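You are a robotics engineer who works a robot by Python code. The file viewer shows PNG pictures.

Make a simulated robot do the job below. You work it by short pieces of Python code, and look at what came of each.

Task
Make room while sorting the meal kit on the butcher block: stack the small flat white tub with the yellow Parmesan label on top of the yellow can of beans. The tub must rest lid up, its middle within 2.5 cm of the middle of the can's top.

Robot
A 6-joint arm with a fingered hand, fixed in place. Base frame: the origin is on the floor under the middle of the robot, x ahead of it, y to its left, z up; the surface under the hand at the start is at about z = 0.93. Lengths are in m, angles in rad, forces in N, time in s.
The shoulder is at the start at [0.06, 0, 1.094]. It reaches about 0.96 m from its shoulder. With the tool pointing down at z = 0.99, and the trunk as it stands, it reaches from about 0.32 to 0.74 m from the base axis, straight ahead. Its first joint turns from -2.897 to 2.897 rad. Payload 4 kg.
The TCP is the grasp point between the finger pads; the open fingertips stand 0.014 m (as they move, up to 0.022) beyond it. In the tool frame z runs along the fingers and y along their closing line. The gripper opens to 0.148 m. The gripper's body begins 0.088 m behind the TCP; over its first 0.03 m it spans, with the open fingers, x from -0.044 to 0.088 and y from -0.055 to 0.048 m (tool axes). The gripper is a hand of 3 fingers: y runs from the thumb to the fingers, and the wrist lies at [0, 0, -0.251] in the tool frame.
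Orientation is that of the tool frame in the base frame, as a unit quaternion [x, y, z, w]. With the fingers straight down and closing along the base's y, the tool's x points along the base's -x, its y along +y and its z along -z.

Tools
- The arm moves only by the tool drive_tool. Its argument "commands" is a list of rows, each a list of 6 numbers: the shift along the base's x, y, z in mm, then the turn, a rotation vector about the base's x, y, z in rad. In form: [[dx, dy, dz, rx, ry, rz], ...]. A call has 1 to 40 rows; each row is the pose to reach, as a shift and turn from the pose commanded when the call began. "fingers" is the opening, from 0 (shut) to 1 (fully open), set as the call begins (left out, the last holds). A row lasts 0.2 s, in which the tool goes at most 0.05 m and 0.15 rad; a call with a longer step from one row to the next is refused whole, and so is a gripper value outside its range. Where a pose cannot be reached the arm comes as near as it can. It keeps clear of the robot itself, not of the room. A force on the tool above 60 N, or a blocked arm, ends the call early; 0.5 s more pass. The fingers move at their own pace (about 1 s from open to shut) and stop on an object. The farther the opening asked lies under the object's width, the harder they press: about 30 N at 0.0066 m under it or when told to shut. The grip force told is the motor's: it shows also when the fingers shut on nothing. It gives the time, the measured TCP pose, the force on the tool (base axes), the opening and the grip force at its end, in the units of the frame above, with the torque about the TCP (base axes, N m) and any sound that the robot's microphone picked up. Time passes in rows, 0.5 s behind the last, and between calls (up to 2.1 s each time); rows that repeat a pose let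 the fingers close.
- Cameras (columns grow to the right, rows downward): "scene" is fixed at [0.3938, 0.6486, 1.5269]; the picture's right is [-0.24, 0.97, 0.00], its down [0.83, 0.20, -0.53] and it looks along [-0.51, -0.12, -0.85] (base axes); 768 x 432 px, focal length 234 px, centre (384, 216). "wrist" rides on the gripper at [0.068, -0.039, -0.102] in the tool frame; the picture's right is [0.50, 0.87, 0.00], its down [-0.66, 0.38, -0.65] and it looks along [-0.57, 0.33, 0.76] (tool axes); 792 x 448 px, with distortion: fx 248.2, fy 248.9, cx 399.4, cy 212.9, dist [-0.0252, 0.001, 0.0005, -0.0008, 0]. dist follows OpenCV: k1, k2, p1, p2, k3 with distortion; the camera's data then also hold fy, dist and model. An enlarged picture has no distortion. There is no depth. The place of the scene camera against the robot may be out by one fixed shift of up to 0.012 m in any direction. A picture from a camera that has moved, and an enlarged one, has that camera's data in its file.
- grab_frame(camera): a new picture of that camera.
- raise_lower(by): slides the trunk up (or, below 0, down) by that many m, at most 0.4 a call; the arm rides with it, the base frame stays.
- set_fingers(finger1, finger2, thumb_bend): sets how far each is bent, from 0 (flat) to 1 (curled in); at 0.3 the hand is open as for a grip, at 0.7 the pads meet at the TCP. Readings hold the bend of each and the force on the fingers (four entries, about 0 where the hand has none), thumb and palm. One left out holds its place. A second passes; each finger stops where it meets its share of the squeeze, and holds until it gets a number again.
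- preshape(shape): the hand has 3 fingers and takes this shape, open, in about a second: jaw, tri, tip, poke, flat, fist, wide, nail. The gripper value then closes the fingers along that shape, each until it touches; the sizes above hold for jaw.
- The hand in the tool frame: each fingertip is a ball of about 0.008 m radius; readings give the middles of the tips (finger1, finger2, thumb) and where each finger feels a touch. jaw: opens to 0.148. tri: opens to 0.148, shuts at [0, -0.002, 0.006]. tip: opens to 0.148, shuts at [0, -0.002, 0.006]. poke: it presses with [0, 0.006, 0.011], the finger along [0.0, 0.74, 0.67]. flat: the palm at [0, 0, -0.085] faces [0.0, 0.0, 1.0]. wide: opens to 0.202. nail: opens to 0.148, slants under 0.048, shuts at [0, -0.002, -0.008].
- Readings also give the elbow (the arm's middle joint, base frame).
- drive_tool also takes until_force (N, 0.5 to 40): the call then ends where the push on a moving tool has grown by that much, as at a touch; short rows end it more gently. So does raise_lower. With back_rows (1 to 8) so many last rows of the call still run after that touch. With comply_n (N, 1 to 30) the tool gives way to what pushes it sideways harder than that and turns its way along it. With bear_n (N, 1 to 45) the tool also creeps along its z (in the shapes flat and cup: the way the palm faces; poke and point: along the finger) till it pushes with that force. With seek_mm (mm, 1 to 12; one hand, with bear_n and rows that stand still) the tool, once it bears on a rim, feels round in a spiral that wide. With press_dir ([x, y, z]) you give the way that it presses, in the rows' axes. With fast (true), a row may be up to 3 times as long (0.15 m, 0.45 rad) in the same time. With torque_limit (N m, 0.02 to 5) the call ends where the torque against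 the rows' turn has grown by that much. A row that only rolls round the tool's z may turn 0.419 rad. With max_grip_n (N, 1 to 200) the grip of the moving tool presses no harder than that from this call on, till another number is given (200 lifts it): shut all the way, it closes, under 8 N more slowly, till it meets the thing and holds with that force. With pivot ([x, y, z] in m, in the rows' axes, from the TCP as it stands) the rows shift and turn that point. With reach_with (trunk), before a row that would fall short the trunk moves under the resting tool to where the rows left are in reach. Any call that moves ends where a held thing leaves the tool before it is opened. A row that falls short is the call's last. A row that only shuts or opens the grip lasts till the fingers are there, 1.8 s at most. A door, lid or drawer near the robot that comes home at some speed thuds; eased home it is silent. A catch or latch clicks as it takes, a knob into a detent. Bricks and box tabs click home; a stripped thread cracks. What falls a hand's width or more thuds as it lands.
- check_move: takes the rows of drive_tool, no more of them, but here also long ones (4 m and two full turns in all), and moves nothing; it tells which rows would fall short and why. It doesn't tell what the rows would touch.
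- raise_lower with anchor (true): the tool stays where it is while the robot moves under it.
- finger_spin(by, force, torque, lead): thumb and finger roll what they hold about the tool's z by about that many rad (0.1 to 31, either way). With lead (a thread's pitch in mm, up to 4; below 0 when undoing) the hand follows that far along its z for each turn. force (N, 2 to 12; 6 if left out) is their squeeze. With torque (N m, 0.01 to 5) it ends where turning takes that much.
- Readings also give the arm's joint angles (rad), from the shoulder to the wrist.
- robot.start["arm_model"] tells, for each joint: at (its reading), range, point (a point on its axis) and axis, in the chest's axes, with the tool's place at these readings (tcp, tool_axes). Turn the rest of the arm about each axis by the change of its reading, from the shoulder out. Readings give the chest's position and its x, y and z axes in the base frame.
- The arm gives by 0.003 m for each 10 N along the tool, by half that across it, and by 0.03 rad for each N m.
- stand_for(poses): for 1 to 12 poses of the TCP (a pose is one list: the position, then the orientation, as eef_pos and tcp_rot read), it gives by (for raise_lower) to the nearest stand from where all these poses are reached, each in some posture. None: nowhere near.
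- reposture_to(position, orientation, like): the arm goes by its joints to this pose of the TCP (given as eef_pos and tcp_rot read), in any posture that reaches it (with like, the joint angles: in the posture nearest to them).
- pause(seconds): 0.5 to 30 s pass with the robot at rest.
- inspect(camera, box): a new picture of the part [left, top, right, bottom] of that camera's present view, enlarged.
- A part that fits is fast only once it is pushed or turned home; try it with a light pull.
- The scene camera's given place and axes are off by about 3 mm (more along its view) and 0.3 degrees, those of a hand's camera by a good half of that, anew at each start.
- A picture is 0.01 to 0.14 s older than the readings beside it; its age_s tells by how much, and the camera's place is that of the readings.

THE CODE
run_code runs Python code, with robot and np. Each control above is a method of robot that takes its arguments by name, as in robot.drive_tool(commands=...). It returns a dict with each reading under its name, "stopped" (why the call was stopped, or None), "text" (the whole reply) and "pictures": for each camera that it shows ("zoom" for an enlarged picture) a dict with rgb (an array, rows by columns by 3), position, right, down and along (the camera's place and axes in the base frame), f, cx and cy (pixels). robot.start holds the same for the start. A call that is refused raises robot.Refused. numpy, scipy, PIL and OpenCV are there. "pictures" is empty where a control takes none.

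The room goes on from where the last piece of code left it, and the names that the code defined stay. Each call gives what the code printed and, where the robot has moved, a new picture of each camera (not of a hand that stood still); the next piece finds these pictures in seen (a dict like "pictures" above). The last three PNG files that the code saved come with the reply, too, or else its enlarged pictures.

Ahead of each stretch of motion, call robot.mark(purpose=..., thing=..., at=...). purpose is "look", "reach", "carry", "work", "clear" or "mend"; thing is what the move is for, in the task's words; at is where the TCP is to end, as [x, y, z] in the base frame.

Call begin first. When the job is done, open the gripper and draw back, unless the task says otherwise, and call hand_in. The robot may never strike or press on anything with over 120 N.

Request:
begin()

```text
The code runs in /workdir/runs/start0.
t: 0.0
eef_pos: [0.2809, 0.4033, 1.2908]
tcp_rot: [0.001, 1.0, 0.0, 0.0]
wrist_force: [0.5, -0.4, -0.1]
ft_torque: [0.01, -0.01, 0.02]
width: 0.1479
grip_force: 0.0
shape: jaw
bend: [0.3, 0.3, 0.3]
finger forces: [0.1, 0.1, 0.0, 0.0, 0.0, 0.0]
fingertips: [[0.071, 0.0412, 0.006], [-0.0717, 0.0411, 0.0068], [0.0006, -0.0821, 0.0064]]
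joint angles: [-1.066, 0.314, 0.0, 1.093, -0.747, 2.152, -1.251]
elbow: [0.1361, 0.1373, 1.4525]
trunk travel left (down, up): [-0.525, 0.065]
chest position: [-0.0005, 0.0012, 1.0935]
chest axes: [[1.0, -0.0002, 0.0001], [0.0002, 1.0, -0.0012], [-0.0001, 0.0012, 1.0]]
at 0 s; pictures: scene, wrist
```

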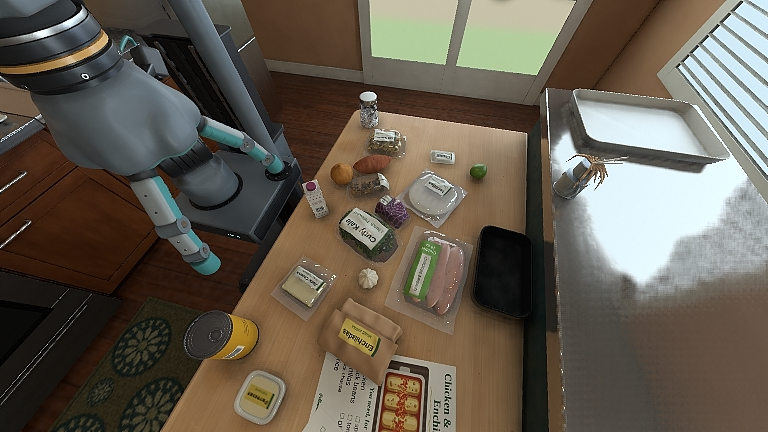

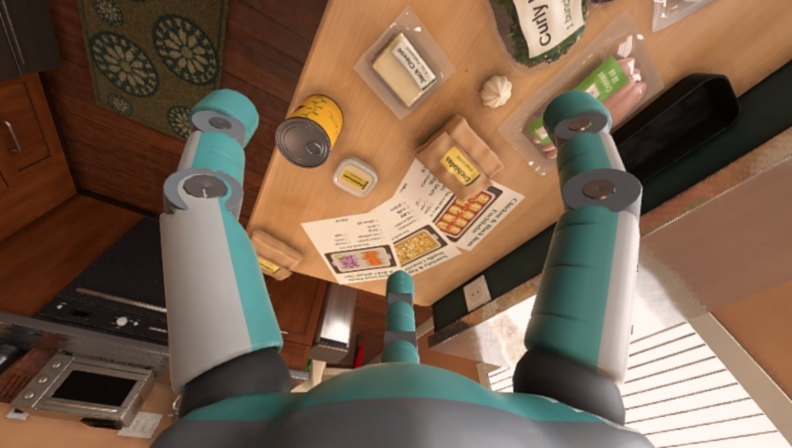

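```python
import json
s=robot.start
for k,v in s.items():
    if k not in('pictures','text'): print(k,v)
for c,p in s['pictures'].items():
    print(c,{k:v for k,v in p.items() if k!='rgb'})
z1=robot.inspect(camera='scene',box=[170,295,314,432])
z2=robot.inspect(camera='wrist',box=[260,80,400,210])
for z in (z1,z2):
    print({k:(v if k!='rgb' else v.shape) for k,v in z['pictures']['zoom'].items()})
```

```text
stopped None
t 0.0
eef_pos [0.2809, 0.4033, 1.2908]
tcp_rot [0.001, 1.0, 0.0, 0.0]
wrist_force [0.5, -0.4, -0.1]
ft_torque [0.01, -0.01, 0.02]
width 0.1479
grip_force 0.0
shape jaw
bend [0.3, 0.3, 0.3]
finger forces [0.1, 0.1, 0.0, 0.0, 0.0, 0.0]
fingertips [[0.071, 0.0412, 0.006], [-0.0717, 0.0411, 0.0068], [0.0006, -0.0821, 0.0064]]
joint angles [-1.066, 0.314, 0.0, 1.093, -0.747, 2.152, -1.251]
elbow [0.1361, 0.1373, 1.4525]
trunk travel left (down, up) [-0.525, 0.065]
chest position [-0.0005, 0.0012, 1.0935]
chest axes [[1.0, -0.0002, 0.0001], [0.0002, 1.0, -0.0012], [-0.0001, 0.0012, 1.0]]
arm_model {'at': [-1.06605, 0.31468, 0.0, 1.09345, -0.7463, 2.15147, -1.25088], 'range': [[-2.86234, 2.86234], [-1.46608, 2.05949], [0.0, 0.0], [0.03491, 2.56563], [-2.86234, 2.86234], [-2.86234, 2.86234], [-3.00197, 3.00197]], 'point': [[0.0601, -0.0011, -0.1655], [0.0601, -0.0013, 0.0005], [0.0777, 0.0305, 0.1124], [0.1362, 0.1359, 0.3619], [0.1808, 0.2167, 0.4152], [0.282, 0.3998, 0.4498], [0.282, 0.4, 0.3798]], 'axis': [[-0.0001, 0.0012, -1.0], [-0.8753, 0.4835, 0.0007], [0.0, 0.0, 0.0], [-0.8753, 0.4835, 0.0007], [0.4772, 0.8636, 0.1629], [-0.2718, 0.8233, -0.4982], [-0.0006, 0.0022, -1.0]], 'slides': [False, False, False, False, False, False, False], 'tcp': [0.2819, 0.4004, 0.1991], 'tool_axes': [[-1.0, 0.001, 0.0006], [0.001, 1.0, 0.0022], [-0.0006, 0.0022, -1.0]]}
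scene {'position': array([0.3938, 0.6486, 1.5269]), 'right': array([-0.2358,  0.9718,  0.    ]), 'down': array([ 0.8257,  0.2004, -0.5273]), 'along': array([-0.5125, -0.1244, -0.8497]), 'f': 234.1, 'cx': 384.0, 'cy': 216.0, 'age_s': 0.083}
wrist {'position': array([0.2149, 0.3628, 1.3936]), 'right': array([-0.4997,  0.8661, -0.002 ]), 'down': array([0.6557, 0.3798, 0.6526]), 'along': array([ 0.566 ,  0.3248, -0.7578]), 'f': 248.2, 'cx': 399.4, 'cy': 212.9, 'fy': 248.9, 'dist': array([-0.0252,  0.001 ,  0.0005, -0.0008,  0.    ]), 'model': 'radial', 'age_s': 0.034}
{'position': array([0.3938, 0.6486, 1.5269]), 'right': array([-0.2358,  0.9718,  0.    ]), 'down': array([ 0.8257,  0.2004, -0.5273]), 'along': array([-0.5125, -0.1244, -0.8497]), 'f': 738.3, 'cx': 831.8, 'cy': -249.1, 'age_s': 0.083, 'rgb': (432, 768, 3)}
{'position': array([0.2149, 0.3628, 1.3936]), 'right': array([-0.4997,  0.8661, -0.002 ]), 'down': array([0.6557, 0.3798, 0.6526]), 'along': array([ 0.566 ,  0.3248, -0.7578]), 'f': 842.3, 'cx': 634.7, 'cy': 456.7, 'age_s': 0.034, 'rgb': (447, 792, 3)}
at 0 s; pictures: 002_zoom.png, 003_zoom.png
```

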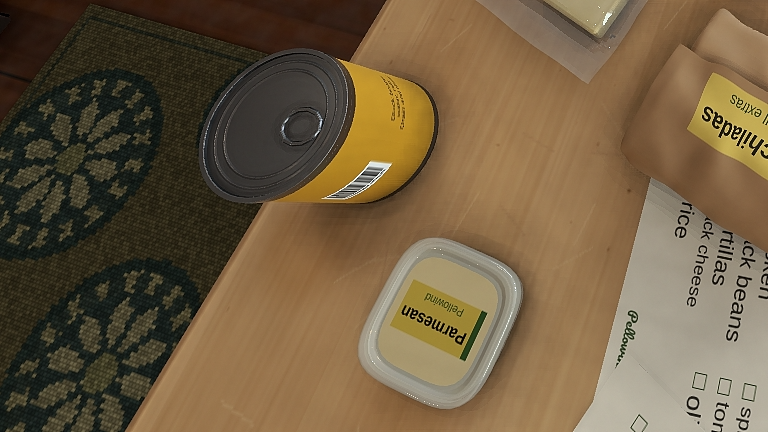

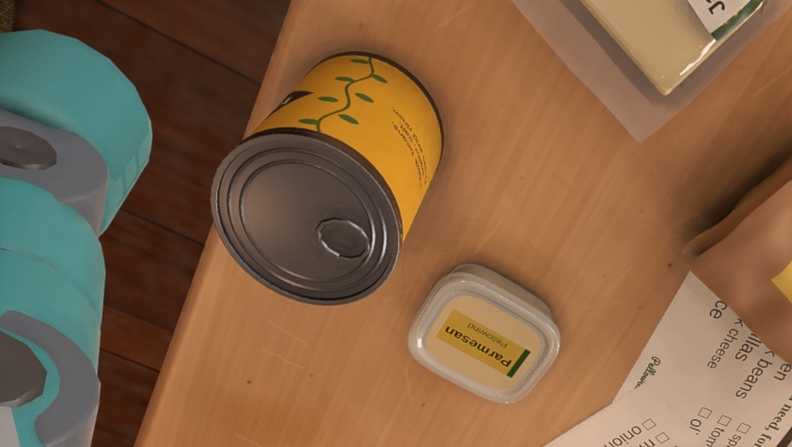

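```python
from PIL import Image
A=z1['pictures']['zoom'];B=z2['pictures']['zoom']
def ray(p,u,v):
    if 'dist' in p:
        import cv2
        K=np.array([[p['f'],0,p['cx']],[0,p['fy'],p['cy']],[0,0,1]])
        x,y=cv2.undistortPoints(np.array([[[u,v]]],float),K,np.array(p['dist'])).ravel()
    else:
        x=(u-p['cx'])/p['f'];y=(v-p['cy'])/p['f']
    d=np.array(p['right'])*x+np.array(p['down'])*y+np.array(p['along'])
    return np.array(p['position']),d/np.linalg.norm(d)
def tri(*obs):
    M=np.zeros((3,3));b=np.zeros(3);R=[ray(*o) for o in obs]
    for o,d in R:
        P=np.eye(3)-np.outer(d,d);M+=P;b+=P@o
    x=np.linalg.solve(M,b)
    return x,[np.linalg.norm(np.cross(x-o,d)) for o,d in R]
def onz(p,u,v,z):
    o,d=ray(p,u,v);return o+d*(z-o[2])/d[2]
def proj(p,X):
    q=np.array(X)-p['position'];x=q@p['right']/(q@p['along']);y=q@p['down']/(q@p['along'])
    return p['cx']+p['f']*x,p['cy']+p['f']*y
np.set_printoptions(precision=4,suppress=True)
for n,a,b in [('ring',(302,127),(343,238)),('lab1',(412,279),(452,309)),('lab2',(390,325),(435,338)),('lab3',(488,312),(531,351)),('lab4',(466,361),(513,379)),('jack corner',(587,83),(642,142)),('paper corner',(650,178),(691,271))]:
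    print(n,tri((A,*a),(B,*b)))
z3=robot.inspect(camera='scene',box=[222,360,300,432])
z4=robot.inspect(camera='wrist',box=[320,145,395,210])
```

```text
ring (array([0.4283, 0.336 , 1.0435]), [np.float64(0.001640357177797445), np.float64(0.0016403571777974268)])
lab1 (array([0.4938, 0.3991, 0.9564]), [np.float64(0.0017526989881369406), np.float64(0.0017526989881370349)])
lab2 (array([0.5179, 0.3979, 0.9564]), [np.float64(0.0019488443650220683), np.float64(0.001948844365022173)])
lab3 (array([0.4981, 0.453 , 0.9548]), [np.float64(0.0018930922188253303), np.float64(0.0018930922188251356)])
lab4 (array([0.5224, 0.4518, 0.956 ]), [np.float64(0.0016927587282819213), np.float64(0.0016927587282818755)])
jack corner (array([0.3604, 0.4518, 0.9296]), [np.float64(0.0014410252573852393), np.float64(0.0014410252573852447)])
paper corner (array([0.4094, 0.5182, 0.9325]), [np.float64(0.004593693998398053), np.float64(0.004593693998398196)])
at 0 s; pictures: 004_zoom.png, 005_zoom.png
```

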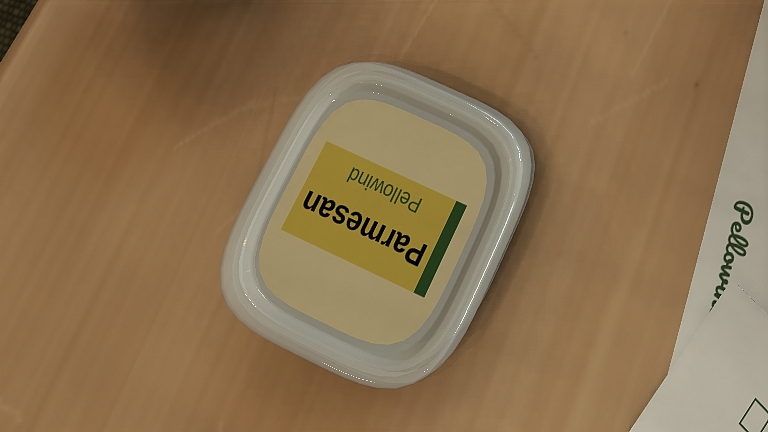

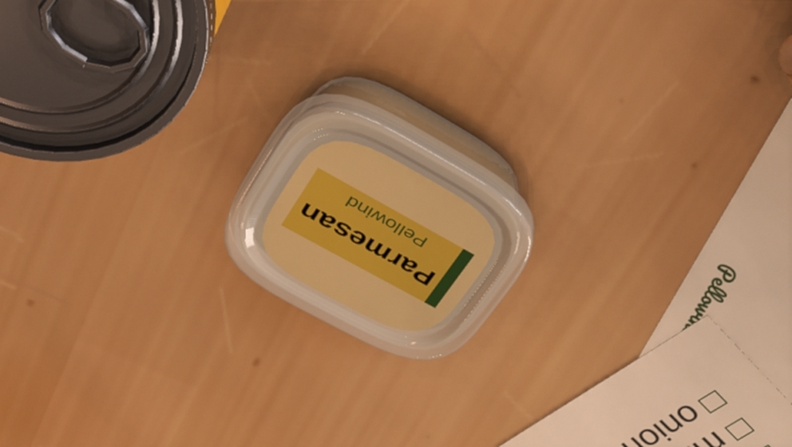

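```python
C=z3['pictures']['zoom'];D=z4['pictures']['zoom']
L=[]
for n,a,b in [('l1',(326,141),(318,168)),('l2',(281,230),(282,225)),('l3',(467,204),(474,254)),('l4',(425,297),(436,307)),('speck',(697,83),(694,166)),('paper',(668,376),(640,357))]:
    r=tri((C,*a),(D,*b));print(n,r);L.append(r[0])
print('label centre',np.mean(L[:4],0))
zt=0.958
for p,pts in((C,[(363,62),(420,76),(490,107),(525,135),(535,175),(500,265),(450,352),(415,383),(385,388),(320,368),(250,331),(226,302),(221,275),(240,215),(290,120),(320,80)]),
 (D,[(330,96),(400,124),(480,169),(520,197),(534,230),(515,280),(470,335),(440,356),(410,357),(330,322),(260,286),(232,257),(226,230),(245,178),(280,125),(300,104)])):
    print(np.array([onz(p,*q,zt)[:2] for q in pts]).T)
# can
from scipy.optimize import least_squares
rimA=[(300,48),(330,55),(349,74),(355,100),(347,135),(322,172),(290,194),(255,203),(222,196),(204,175),(198,148),(207,113),(232,79),(265,56)]
rimB=[(285,128),(325,135),(365,160),(392,197),(403,235),(394,270),(368,295),(330,305),(290,298),(250,274),(222,238),(211,195),(220,160),(247,137)]
for z in (1.035,1.04,1.045,1.05):
  for p,pts in((A,rimA),(B,rimB)):
    P=np.array([onz(p,*q,z)[:2] for q in pts])
    r=least_squares(lambda x:np.linalg.norm(P-x[:2],axis=1)-x[2],[*P.mean(0),.04]);print(z,r.x,r.fun.std())
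```

```text
l1 (array([0.4937, 0.3998, 0.956 ]), [np.float64(0.0017123474615818308), np.float64(0.0017123474615820112)])
l2 (array([0.5182, 0.3978, 0.9553]), [np.float64(0.0015590145675198359), np.float64(0.0015590145675197092)])
l3 (array([0.4982, 0.4528, 0.9553]), [np.float64(0.0019443257512370036), np.float64(0.0019443257512370268)])
l4 (array([0.5229, 0.451 , 0.9547]), [np.float64(0.0017119469827160019), np.float64(0.0017119469827160294)])
speck (array([0.4535, 0.5053, 0.924 ]), [np.float64(0.0023728160143268984), np.float64(0.0023728160143269314)])
paper (array([0.5296, 0.5273, 0.9224]), [np.float64(0.0016541314188964797), np.float64(0.0016541314188965764)])
label centre [0.5083 0.4254 0.9553]
[[0.4695 0.4685 0.4708 0.4751 0.4841 0.508  0.531  0.5402 0.5435 0.5439
  0.5412 0.5367 0.5311 0.5161 0.4897 0.4774]
 [0.4028 0.4234 0.4504 0.4652 0.4732 0.4728 0.4675 0.4605 0.4522 0.4303
  0.4044 0.3932 0.3879 0.3853 0.3874 0.3913]]
[[0.4703 0.4685 0.4705 0.4731 0.4814 0.5006 0.5266 0.539  0.5442 0.5441
  0.5422 0.5363 0.528  0.5079 0.4861 0.4769]
 [0.3927 0.4136 0.44   0.4544 0.4632 0.4663 0.4633 0.4585 0.4504 0.423
  0.399  0.3877 0.3827 0.3813 0.3838 0.3863]]
1.035 [0.4287 0.3163 0.043 ] 0.0011648721272701135
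1.035 [0.4356 0.3183 0.0424] 0.0004290357105658924
1.04 [0.4283 0.3197 0.0426] 0.0011530315892820068
1.04 [0.4326 0.3189 0.0418] 0.0004230536175574477
1.045 [0.428  0.323  0.0421] 0.0011411910512939042
1.045 [0.4295 0.3196 0.0412] 0.0004170715245489919
1.05 [0.4276 0.3264 0.0417] 0.001129350513305783
1.05 [0.4264 0.3202 0.0406] 0.0004110894315405509
at 0 s; pictures: none, as the robot has not moved
```

```python
from scipy.spatial.transform import Rotation as Rot
R0=Rot.from_quat([0,1,0,0])
yaw=-np.pi/2-0.08
Rg=Rot.from_rotvec([0,0,yaw])*R0
print(Rg.as_matrix())
cur=np.array(s['eef_pos']);curR=Rot.from_quat(s['tcp_rot'])
tub=np.array([0.507,0.425]);ty=Rg.as_matrix()[:2,1]
g=tub+0.0075*ty
rv=(Rg*curR.inv()).as_rotvec()
rows=[list((np.array(p)-cur)*1000)+list(rv) for p in ([*g,1.06],[*g,0.953],[*g,1.10],[0.436,0.32,1.10],[0.436,0.32,1.07],[0.436,0.32,1.2])]
print(robot.check_move(commands=rows)['text'])
```

```text
[[ 0.0799  0.9968  0.    ]
 [ 0.9968 -0.0799  0.    ]
 [ 0.      0.     -1.    ]]
every row is in reach
fingertips at the last pose, as now bent (base frame): [[0.483, 0.386, 1.195], [0.472, 0.245, 1.195], [0.355, 0.325, 1.195]]
at 0 s; pictures: scene, wrist
```

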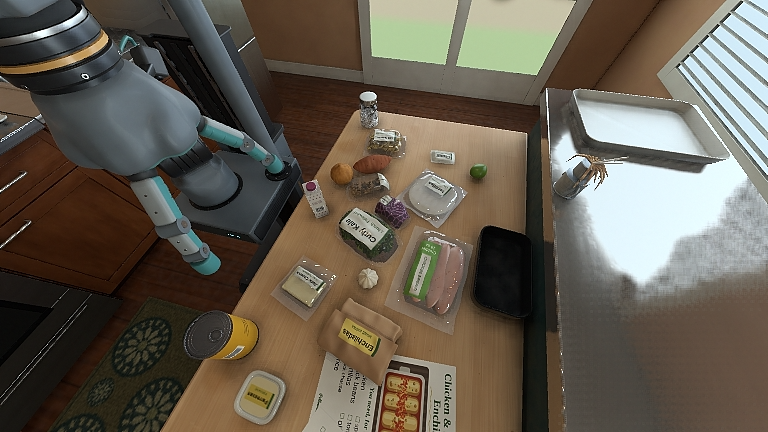

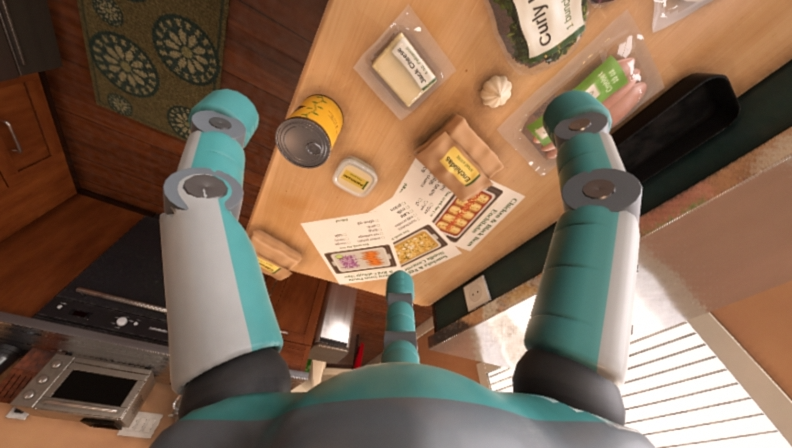

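```python
cmdP=cur.copy();cmdR=curR
def ease(n):
    t=np.arange(1,n+1)/n;return 0.5*t+0.5*(3*t**2-2*t**3)
def go(P,R=None,n=10,hold=0,**kw):
    global cmdP,cmdR
    R=cmdR if R is None else R
    d=(np.array(P)-cmdP)*1000;rv=(R*cmdR.inv()).as_rotvec()
    rows=[[float(x) for x in (*(d*e),*(rv*e))] for e in list(ease(n))+[1]*hold]
    r=robot.drive_tool(commands=rows,**kw)
    if r['stopped'] is None: cmdP=np.array(P,float);cmdR=R
    else: cmdP=np.array(r['eef_pos']);cmdR=Rot.from_quat(r['tcp_rot'])
    print(r['text']);return r
robot.mark(purpose='reach',thing='small flat white tub with the yellow Parmesan label',at=[float(g[0]),float(g[1]),0.953])
r=go([*g,1.05],Rg,n=15,fingers=0.8)
```

```text
t: 4.3
eef_pos: [0.5167, 0.4228, 1.0527]
tcp_rot: [0.734, 0.679, -0.001, 0.001]
wrist_force: [-0.8, -0.8, 0.5]
ft_torque: [-0.02, 0.03, 0.02]
width: 0.1158
grip_force: 0.1
shape: jaw
bend: [0.38, 0.38, 0.39]
finger forces: [0.0, 0.1, 0.0, 0.0, 0.1, 0.0]
fingertips: [[0.0576, 0.0342, 0.0066], [-0.0572, 0.0342, 0.0062], [-0.0005, -0.0669, 0.0063]]
joint angles: [-0.747, 0.805, 0.0, 0.995, -0.478, 1.602, 0.353]
elbow: [0.286, 0.21, 1.3379]
joints allow a turn about the tool's z of: [2.618, -3.316]
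trunk travel left (down, up): [-0.525, 0.065]
chest position: [0.0009, -0.0, 1.0938]
chest axes: [[1.0, 0.0, -0.0005], [0.0, 1.0, -0.0013], [0.0005, 0.0013, 1.0]]
at 4 s; pictures: scene, wrist
```

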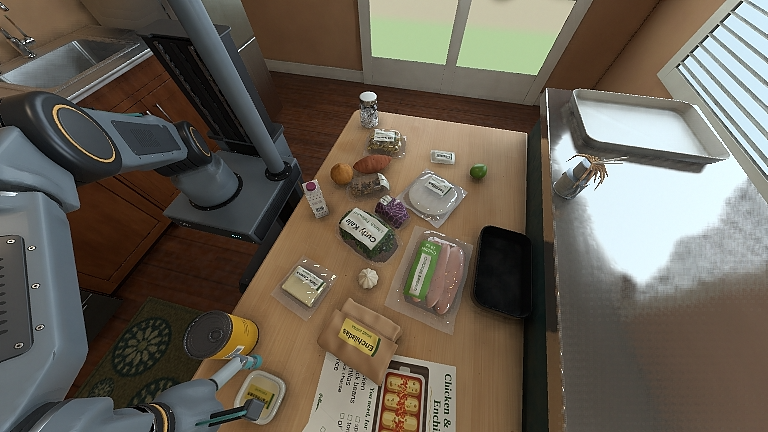

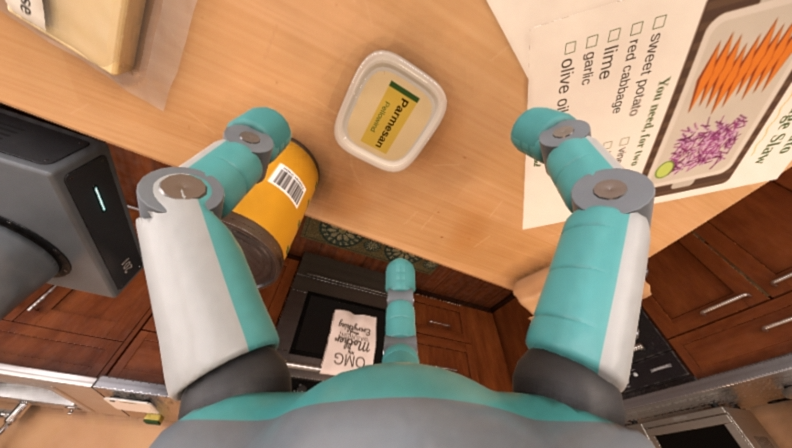

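```python
z5=robot.inspect(camera='wrist',box=[320,40,470,180]);E=z5['pictures']['zoom']
z6=robot.inspect(camera='wrist',box=[130,60,350,300]);F=z6['pictures']['zoom']
for X in L[:4]: print(proj(E,X))
print(proj(F,[0.3604,0.4518,0.9296]))
```

```text
(np.float64(294.7754690077257), np.float64(313.73857993586637))
(np.float64(375.6083482811181), np.float64(354.58102308755446))
(np.float64(391.8846175614888), np.float64(122.34163934740633))
(np.float64(481.65121135871055), np.float64(177.790354321184))
(np.float64(334.29310080008406), np.float64(-155.6711043662699))
at 4 s; pictures: 010_zoom.png, 011_zoom.png
```

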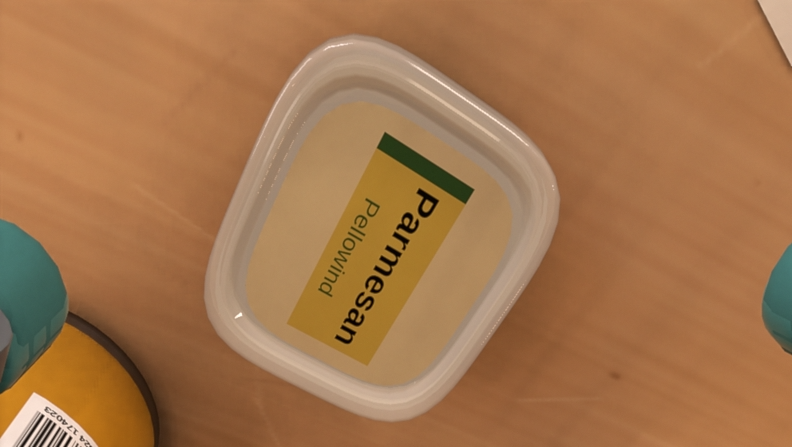

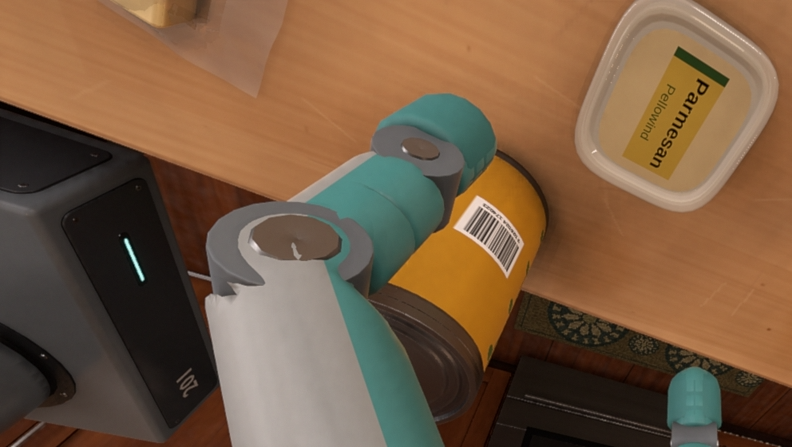

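```python
L2=[]
for n,a,b,c in [('l1',(287,323),(318,168),(326,141)),('l2',(368,366),(282,225),(281,230)),('l3',(385,132),(474,254),(467,204)),('l4',(475,189),(436,307),(425,297)),('speck',(614,375),(256,361),None)]:
    r_=tri((E,*a),(D,*b));print(n,r_, tri((E,*a),(C,*c)) if c else '');L2.append(r_[0])
print(np.mean(L2[:4],0))
pts=[(355,35),(400,48),(470,92),(530,140),(556,180),(558,220),(520,290),(450,390),(425,415),(390,421),(340,405),(270,372),(220,335),(205,295),(215,245),(255,140),(290,75),(320,45)]
for z in (0.955,0.958,0.962):
    P=np.array([onz(E,*q,z)[:2] for q in pts]);M=Rg.as_matrix()[:2,:2];Q=P@M
    print(z,M@((Q.max(0)+Q.min(0))/2),Q.max(0)-Q.min(0))
# can's foot
foot=[(70,311),(100,328),(130,357),(150,392),(159,430)]
for z in (0.924,0.927,0.93):
    print(z,[round(float(np.linalg.norm(onz(E,*q,z)[:2]-[0.429,0.320])),4) for q in foot])
W0=s['pictures']['wrist'];W1=seen['wrist'];S0=s['pictures']['scene']
print('paper corner',tri((W0,301,223),(W1,523,229)))
```

```text
l1 (array([0.4925, 0.3985, 0.9602]), [np.float64(3.253557137877307e-05), np.float64(3.253557137886985e-05)]) (array([0.4914, 0.4037, 0.9666]), [np.float64(0.0020271348372948622), np.float64(0.0020271348372947746)])
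l2 (array([0.5166, 0.3964, 0.9601]), [np.float64(0.00030718227047980996), np.float64(0.0003071822704797842)]) (array([0.5083, 0.4185, 1.0025]), [np.float64(0.0016826486711452274), np.float64(0.0016826486711451105)])
l3 (array([0.4974, 0.4511, 0.9592]), [np.float64(0.00011154017860817342), np.float64(0.00011154017860826652)]) (array([0.4999, 0.4464, 0.934 ]), [np.float64(0.0009710662531411658), np.float64(0.0009710662531412324)])
l4 (array([0.5217, 0.4492, 0.9588]), [np.float64(0.00017131782908678643), np.float64(0.00017131782908678562)]) (array([0.5297, 0.4398, 0.918 ]), [np.float64(3.3804444632713186e-05), np.float64(3.380444463254141e-05)])
speck (array([0.5954, 0.4113, 0.9278]), [np.float64(0.0003297816579638066), np.float64(0.0003297816579637387)]) 
[0.5071 0.4238 0.9596]
0.955 [0.5072 0.4225] [0.0872 0.0747]
0.958 [0.5069 0.4236] [0.0859 0.0735]
0.962 [0.5064 0.425 ] [0.0841 0.0721]
0.924 [0.0359, 0.0362, 0.0363, 0.0366, 0.0383]
0.927 [0.0377, 0.0381, 0.038, 0.0379, 0.0389]
0.93 [0.0396, 0.04, 0.0398, 0.0392, 0.0395]
paper corner (array([0.7207, 0.3601, 0.9291]), [np.float64(0.0018048594664188452), np.float64(0.0018048594664187595)])
at 4 s; pictures: none, as the robot has not moved
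```

```python
tub=np.array([0.507,0.424]);g=tub+0.007*ty
r=go([g[0]-0.001,g[1]+0.0005,0.948],n=8)
```

```text
t: 6.4
eef_pos: [0.5141, 0.4218, 0.9502]
tcp_rot: [0.735, 0.678, -0.001, 0.001]
wrist_force: [0.4, -0.3, -1.7]
ft_torque: [-0.01, 0.02, 0.03]
width: 0.1158
grip_force: 0.0
shape: jaw
bend: [0.38, 0.38, 0.39]
finger forces: [0.0, 0.2, 0.0, 0.0, 0.0, 0.1]
fingertips: [[0.0576, 0.0342, 0.0066], [-0.0572, 0.0342, 0.0062], [-0.0005, -0.0669, 0.0063]]
joint angles: [-0.749, 0.878, 0.0, 1.182, -0.358, 1.276, 0.476]
elbow: [0.2978, 0.2211, 1.3171]
joints allow a turn about the tool's z of: [2.443, -3.491]
trunk travel left (down, up): [-0.525, 0.065]
chest position: [0.001, 0.0001, 1.0938]
chest axes: [[1.0, 0.0, -0.0005], [0.0, 1.0, -0.0014], [0.0005, 0.0014, 1.0]]
at 6 s; pictures: scene, wrist
```

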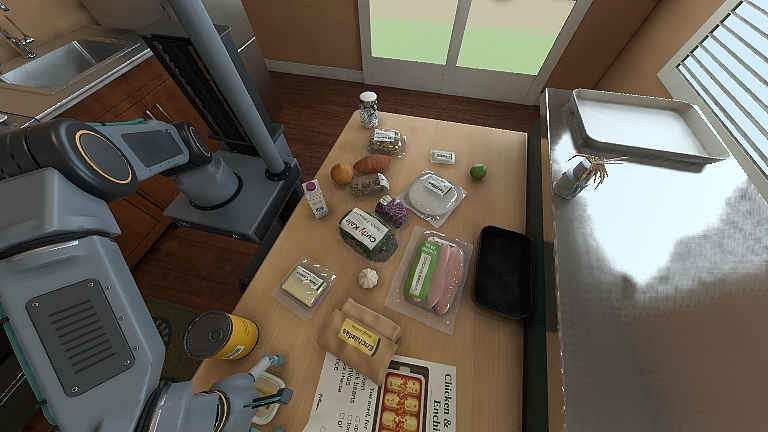

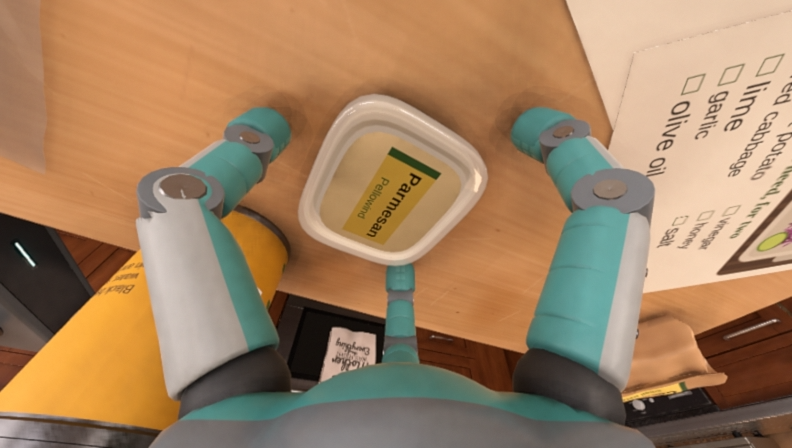

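```python
r=robot.drive_tool(commands=[[0,0,0,0,0,0]],fingers=0.0,max_grip_n=10);print(r['text'])
```

```text
t: 9.1
eef_pos: [0.5142, 0.4219, 0.95]
tcp_rot: [0.735, 0.678, 0.0, 0.001]
wrist_force: [-0.5, 0.4, 0.1]
mean force: [0.07, -0.03, -0.09]
ft_torque: [0.02, 0.0, -0.02]
width: 0.0757
grip_force: 10.6
shape: jaw
bend: [0.53, 0.54, 0.46]
finger forces: [7.9, 6.6, 0.0, 0.0, 9.6, 0.1]
fingertips: [[0.0327, 0.021, 0.0043], [-0.0335, 0.0197, 0.0044], [0.0003, -0.0517, 0.0062]]
touch: [[0.0314, 0.0177, 0.0016], [-0.0331, 0.0158, 0.0013], [-0.0002, -0.0491, -0.0052]]
joint angles: [-0.749, 0.878, 0.0, 1.183, -0.356, 1.272, 0.476]
elbow: [0.2978, 0.2211, 1.3171]
joints allow a turn about the tool's z of: [2.443, -3.491]
trunk travel left (down, up): [-0.525, 0.065]
chest position: [0.001, 0.0001, 1.0938]
chest axes: [[1.0, 0.0, -0.0005], [0.0, 1.0, -0.0014], [0.0005, 0.0014, 1.0]]
at 9 s; pictures: scene, wrist
```

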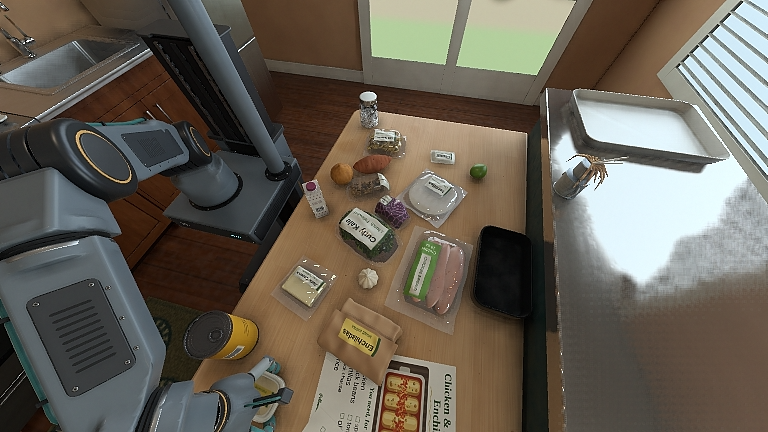

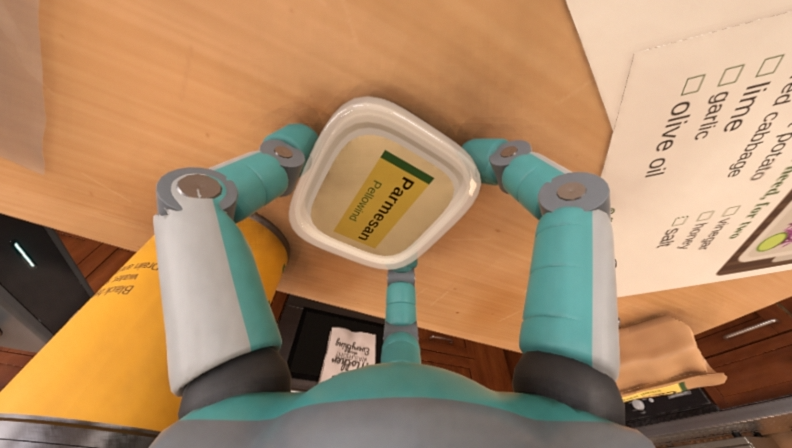

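```python
z7=robot.inspect(camera='wrist',box=[260,80,520,290]);G=z7['pictures']['zoom']
W2=seen['wrist']
for n,q in (('l1',(334,229)),('l2',(373,250)),('l3',(385,150)),('l4',(433,179))):
    print(n,onz(W2,*q,0.9596),proj(G,onz(W2,*q,0.9596)))
```

```text
l1 [0.4895 0.3945 0.9596] (np.float64(277.8871189052394), np.float64(317.3374354869129))
l2 [0.514  0.3877 0.9596] (np.float64(360.1855473869487), np.float64(361.45307018386666))
l3 [0.4959 0.447  0.9596] (np.float64(385.45594733249095), np.float64(151.10041319165583))
l4 [0.5205 0.4434 0.9596] (np.float64(486.70363647043405), np.float64(212.17700824661648))
at 9 s; pictures: 016_zoom.png
```

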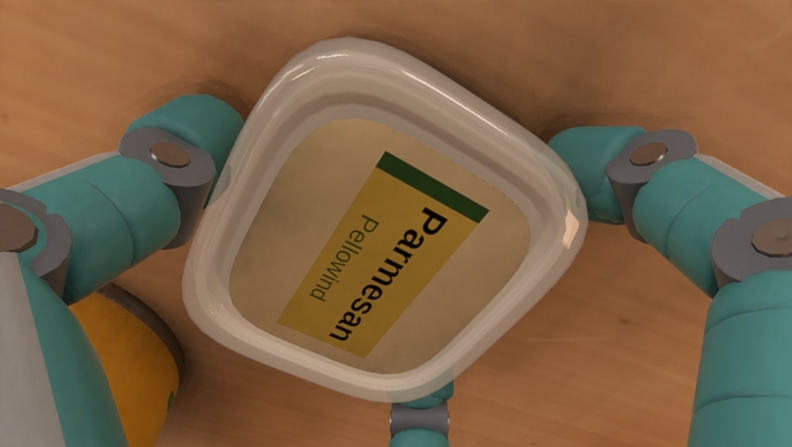

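```python
off=np.array([0.505,0.419])-np.array(r['eef_pos'][:2])
can=np.array([0.429,0.320])
tgt=can-off
err=np.array(r['eef_pos'])-cmdP;print(off,err,tgt)
robot.mark(purpose='carry',thing='Parmesan tub onto the yellow can of beans',at=[float(tgt[0]),float(tgt[1]),1.065])
dxy=(tgt-err[:2]-cmdP[:2])*1000
prof=[(0,5),(0,16),(0,34),(0,57),(0,82),(0.02,106),(0.07,127),(0.17,143),(0.32,152),(0.5,156),(0.68,155),(0.83,151),(0.94,145),(0.99,139),(1,135)]
rows=[[float(dxy[0]*a),float(dxy[1]*a),float(z),0,0,0] for a,z in prof]
r=robot.drive_tool(commands=rows);print(r['text'])
if r['stopped'] is None: cmdP=cmdP+np.array(rows[-1][:3])/1000
```

```text
[-0.0092 -0.0029] [ 0.0012 -0.002   0.002 ] [0.4382 0.3229]
t: 12.6
eef_pos: [0.4356, 0.3234, 1.0856]
tcp_rot: [0.735, 0.678, -0.001, 0.002]
wrist_force: [0.0, 0.7, -0.2]
ft_torque: [-0.04, 0.0, 0.03]
width: 0.0758
grip_force: 10.3
shape: jaw
bend: [0.53, 0.54, 0.46]
finger forces: [8.0, 6.2, 0.0, 0.0, 10.0, 0.1]
fingertips: [[0.0335, 0.0207, 0.0048], [-0.0335, 0.0197, 0.0044], [0.0003, -0.0517, 0.0062]]
touch: [[0.0318, 0.0176, 0.0013], [-0.032, 0.0162, 0.0008], [-0.0005, -0.049, -0.0047]]
joint angles: [-0.709, 0.429, 0.0, 1.58, -0.379, 1.337, 0.414]
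elbow: [0.2108, 0.1276, 1.4342]
joints allow a turn about the tool's z of: [2.443, -3.316]
trunk travel left (down, up): [-0.525, 0.065]
chest position: [0.0007, -0.0002, 1.0938]
chest axes: [[1.0, 0.0, -0.0003], [0.0, 1.0, -0.0011], [0.0003, 0.0011, 1.0]]
at 13 s; pictures: scene, wrist
```

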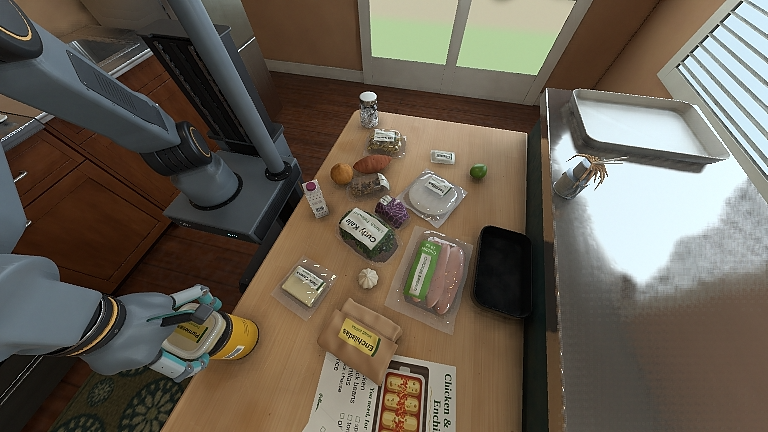

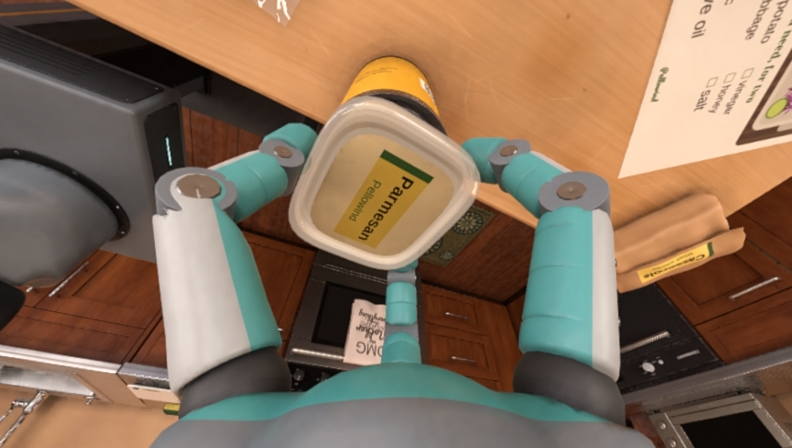

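```python
from PIL import ImageDraw
z8=robot.inspect(camera='wrist',box=[290,40,500,200]);H=z8['pictures']['zoom']
im=Image.fromarray(H['rgb']);d=ImageDraw.Draw(im)
for z,rad,col in((1.045,0.0412,'lime'),(0.93,0.0405,'cyan')):
    for a in np.linspace(0,2*np.pi,60):
        u,v=proj(H,[can[0]+rad*np.cos(a),can[1]+rad*np.sin(a),z]);d.ellipse([u-1,v-1,u+1,v+1],fill=col)
im.save('ov.png')
```

```text
at 13 s; pictures: ov.png
```

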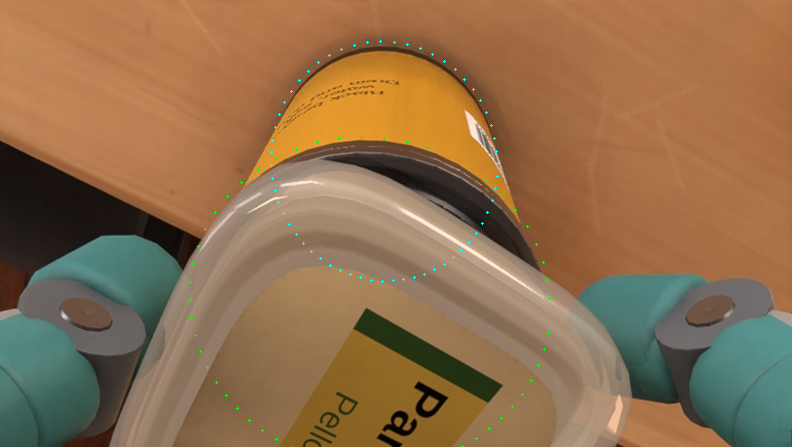

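```python
dx,dy=(tgt-np.array(r['eef_pos'][:2]))*1000+np.array([-0.5,-0.5])
rows=[[float(dx*min(1,(i+1)/2)),float(dy*min(1,(i+1)/2)),z,0,0,0] for i,z in enumerate([-5,-10,-14,-17,-19.5,-22,-24.5,-27,-29])]
r=robot.drive_tool(commands=rows,until_force=2.5);print(r['text'])
```

```text
t: 14.4
eef_pos: [0.4395, 0.3228, 1.0679]
tcp_rot: [0.735, 0.678, -0.001, 0.0]
wrist_force: [-0.1, -0.1, 0.2]
ft_torque: [0.02, 0.0, -0.01]
width: 0.0753
grip_force: 9.8
shape: jaw
bend: [0.53, 0.54, 0.46]
finger forces: [8.4, 6.4, 0.1, 0.1, 10.1, 0.0]
fingertips: [[0.0335, 0.0207, 0.0048], [-0.0335, 0.0197, 0.0044], [0.0001, -0.0516, 0.0046]]
touch: [[0.031, 0.0169, 0.0022], [-0.0325, 0.0164, 0.0014], [0.0008, -0.0493, -0.0054]]
joint angles: [-0.703, 0.449, 0.0, 1.606, -0.358, 1.281, 0.429]
elbow: [0.2145, 0.1333, 1.4319]
joints allow a turn about the tool's z of: [2.443, -3.316]
trunk travel left (down, up): [-0.525, 0.065]
chest position: [0.0007, -0.0003, 1.0937]
chest axes: [[1.0, 0.0, -0.0003], [0.0, 1.0, -0.001], [0.0003, 0.001, 1.0]]
stopped in row 7: the force on the tool changed by as much as was asked; the commanded pose now lies on the row's line, as far along as the tool got
at 14 s; pictures: scene, wrist
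```

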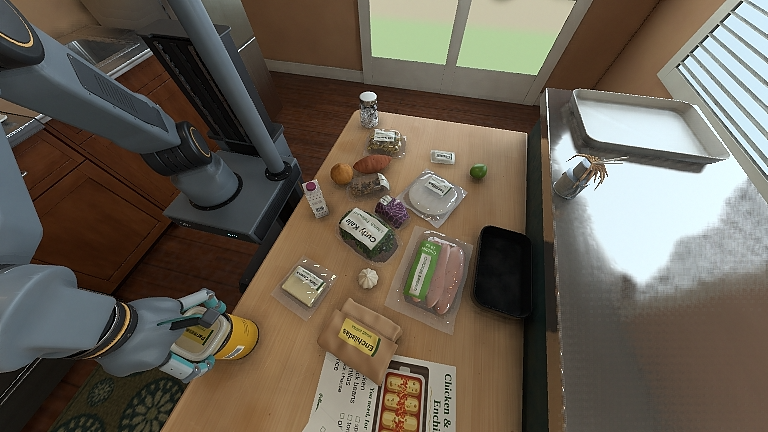

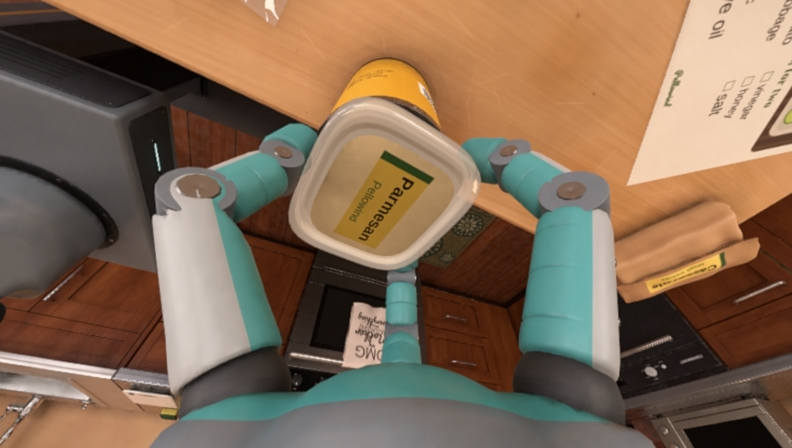

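```python
rimH=[(300,157),(340,148),(380,146),(420,152),(460,170),(500,202),(528,238),(539,266)]
def res(x):
    o=[]
    for p,pts in((B,rimB),(H,rimH)):
        P=np.array([onz(p,*q,x[3])[:2] for q in pts]);o+=list(np.linalg.norm(P-x[:2],axis=1)-x[2])
    return o
f=least_squares(res,[.429,.32,.041,1.045]);print(f.x,np.std(f.fun))
z9=robot.inspect(camera='scene',box=[150,280,290,400])
```

```text
[0.4286 0.3195 0.0409 1.0465] 0.000450820275181311
at 14 s; pictures: 022_zoom.png
```

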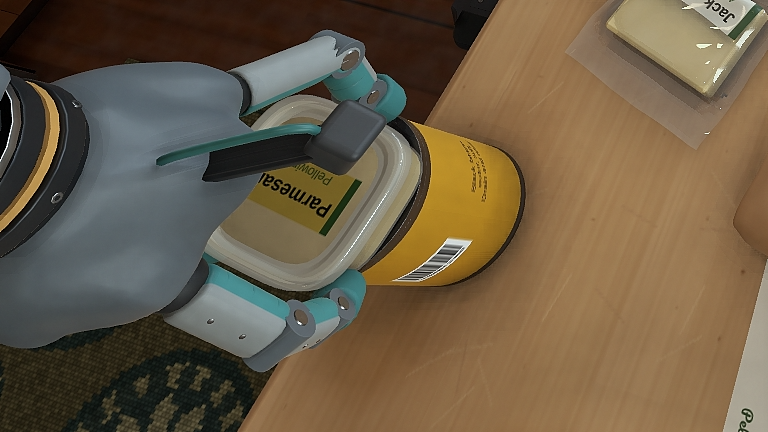

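```python
p=r['eef_pos']
robot.mark(purpose='clear',thing='Parmesan tub on the yellow can of beans',at=[p[0],p[1],p[2]+0.14])
r=robot.drive_tool(commands=[[0,0,0,0,0,0]],fingers=0.85);print(r['text'])
if r['width']>0.115 and r['stopped'] is None:
    cmdP=np.array(r['eef_pos'])
    r=go(cmdP+[0,0,0.14],n=8)
```

```text
t: 15.9
eef_pos: [0.4394, 0.3228, 1.0678]
tcp_rot: [0.735, 0.678, -0.001, 0.001]
wrist_force: [-0.7, 0.1, -0.5]
mean force: [0.3, 0.07, 0.21]
ft_torque: [0.02, -0.02, -0.02]
width: 0.1247
grip_force: 0.2
shape: jaw
bend: [0.36, 0.36, 0.36]
finger forces: [0.0, 0.1, 0.0, 0.0, 0.1, 0.0]
fingertips: [[0.0617, 0.0363, 0.0062], [-0.0607, 0.0361, 0.0058], [0.0001, -0.0715, 0.0058]]
joint angles: [-0.705, 0.449, 0.0, 1.607, -0.36, 1.281, 0.429]
elbow: [0.2145, 0.1333, 1.4319]
joints allow a turn about the tool's z of: [2.443, -3.316]
trunk travel left (down, up): [-0.525, 0.065]
chest position: [0.0007, -0.0002, 1.0938]
chest axes: [[1.0, 0.0, -0.0002], [0.0, 1.0, -0.0011], [0.0002, 0.0011, 1.0]]
t: 18.0
eef_pos: [0.4377, 0.3232, 1.206]
tcp_rot: [0.735, 0.678, -0.001, 0.001]
wrist_force: [0.0, -1.1, 0.8]
ft_torque: [0.01, 0.0, 0.01]
width: 0.1247
grip_force: 0.1
shape: jaw
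bend: [0.36, 0.36, 0.36]
finger forces: [0.1, 0.0, 0.0, 0.0, 0.0, 0.0]
fingertips: [[0.0617, 0.0363, 0.0062], [-0.0607, 0.0361, 0.0058], [0.0001, -0.0715, 0.0058]]
joint angles: [-0.705, 0.389, 0.0, 1.253, -0.571, 1.812, 0.218]
elbow: [0.1996, 0.1185, 1.4431]
joints allow a turn about the tool's z of: [2.793, -3.142]
trunk travel left (down, up): [-0.525, 0.065]
chest position: [0.0006, -0.0003, 1.0938]
chest axes: [[1.0, 0.0, -0.0002], [0.0, 1.0, -0.001], [0.0002, 0.001, 1.0]]
at 18 s; pictures: scene, wrist
```

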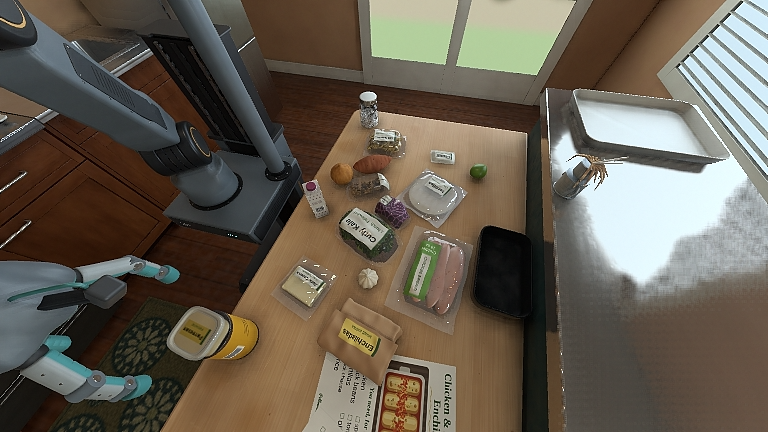

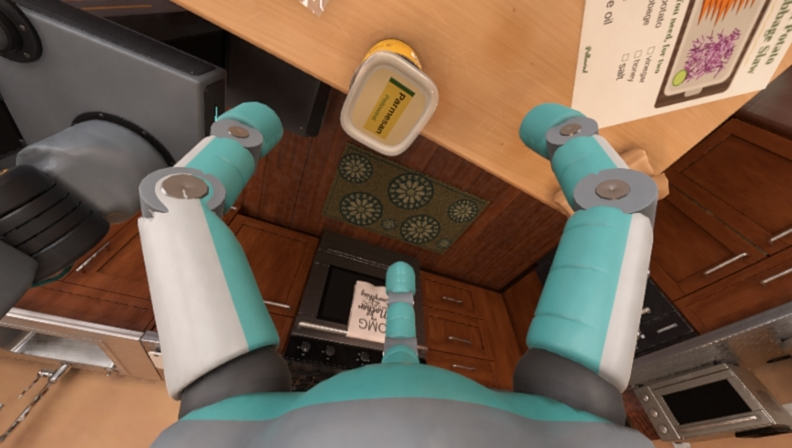

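```python
I=robot.inspect(camera='scene',box=[155,290,275,375])['pictures']['zoom']
J=robot.inspect(camera='wrist',box=[320,30,460,165])['pictures']['zoom']
```

```text
at 18 s; pictures: 026_zoom.png, 027_zoom.png
```

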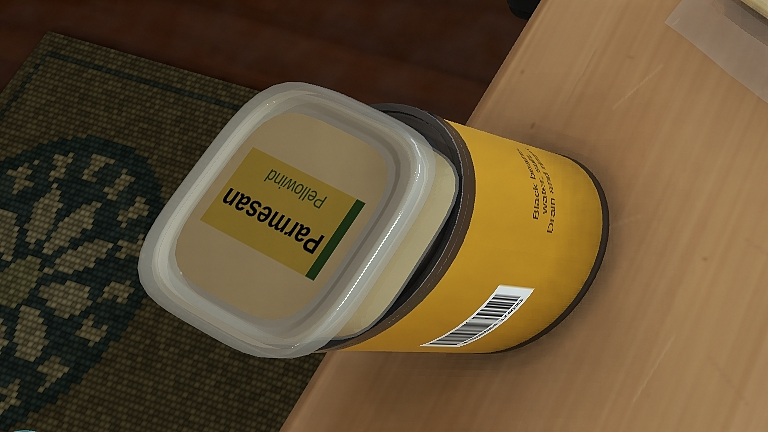

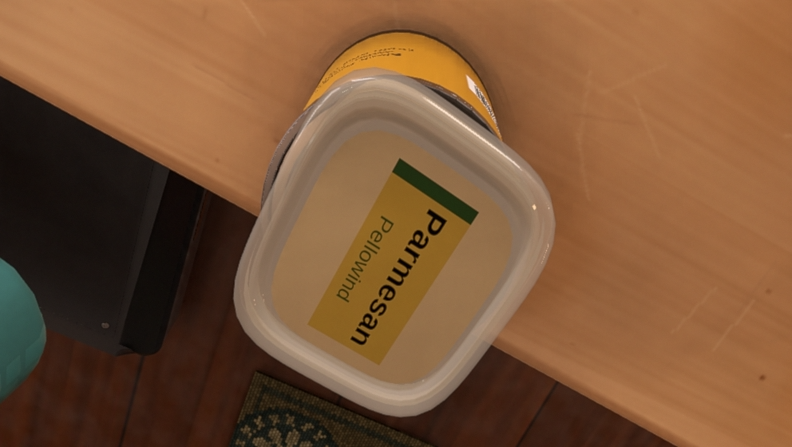

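```python
for p,pts,z in((J,[(307,324),(381,365),(400,158),(478,212)],1.0765),(I,[(252,147),(200,220),(365,203),(314,281)],1.073)):
    P=np.array([onz(p,*q,z) for q in pts]);print(P.mean(0),np.linalg.norm(P.mean(0)[:2]-f.x[:2]),np.linalg.norm(P[0]-P[2]),np.linalg.norm(P[1]-P[3]))
print(proj(J,[0.4286,0.3195+0.040,0.93]))
```

```text
[0.4303 0.3178 1.0765] 0.0023768135819943743 0.052154465066206294 0.05158960032525009
[0.4289 0.3175 1.073 ] 0.0019667651001819067 0.05009309123048257 0.05004991743843614
(np.float64(441.9393383337621), np.float64(38.26745118331644))
at 18 s; pictures: none, as the robot has not moved
```

Request:
hand_in()

```text
Handed in.
```

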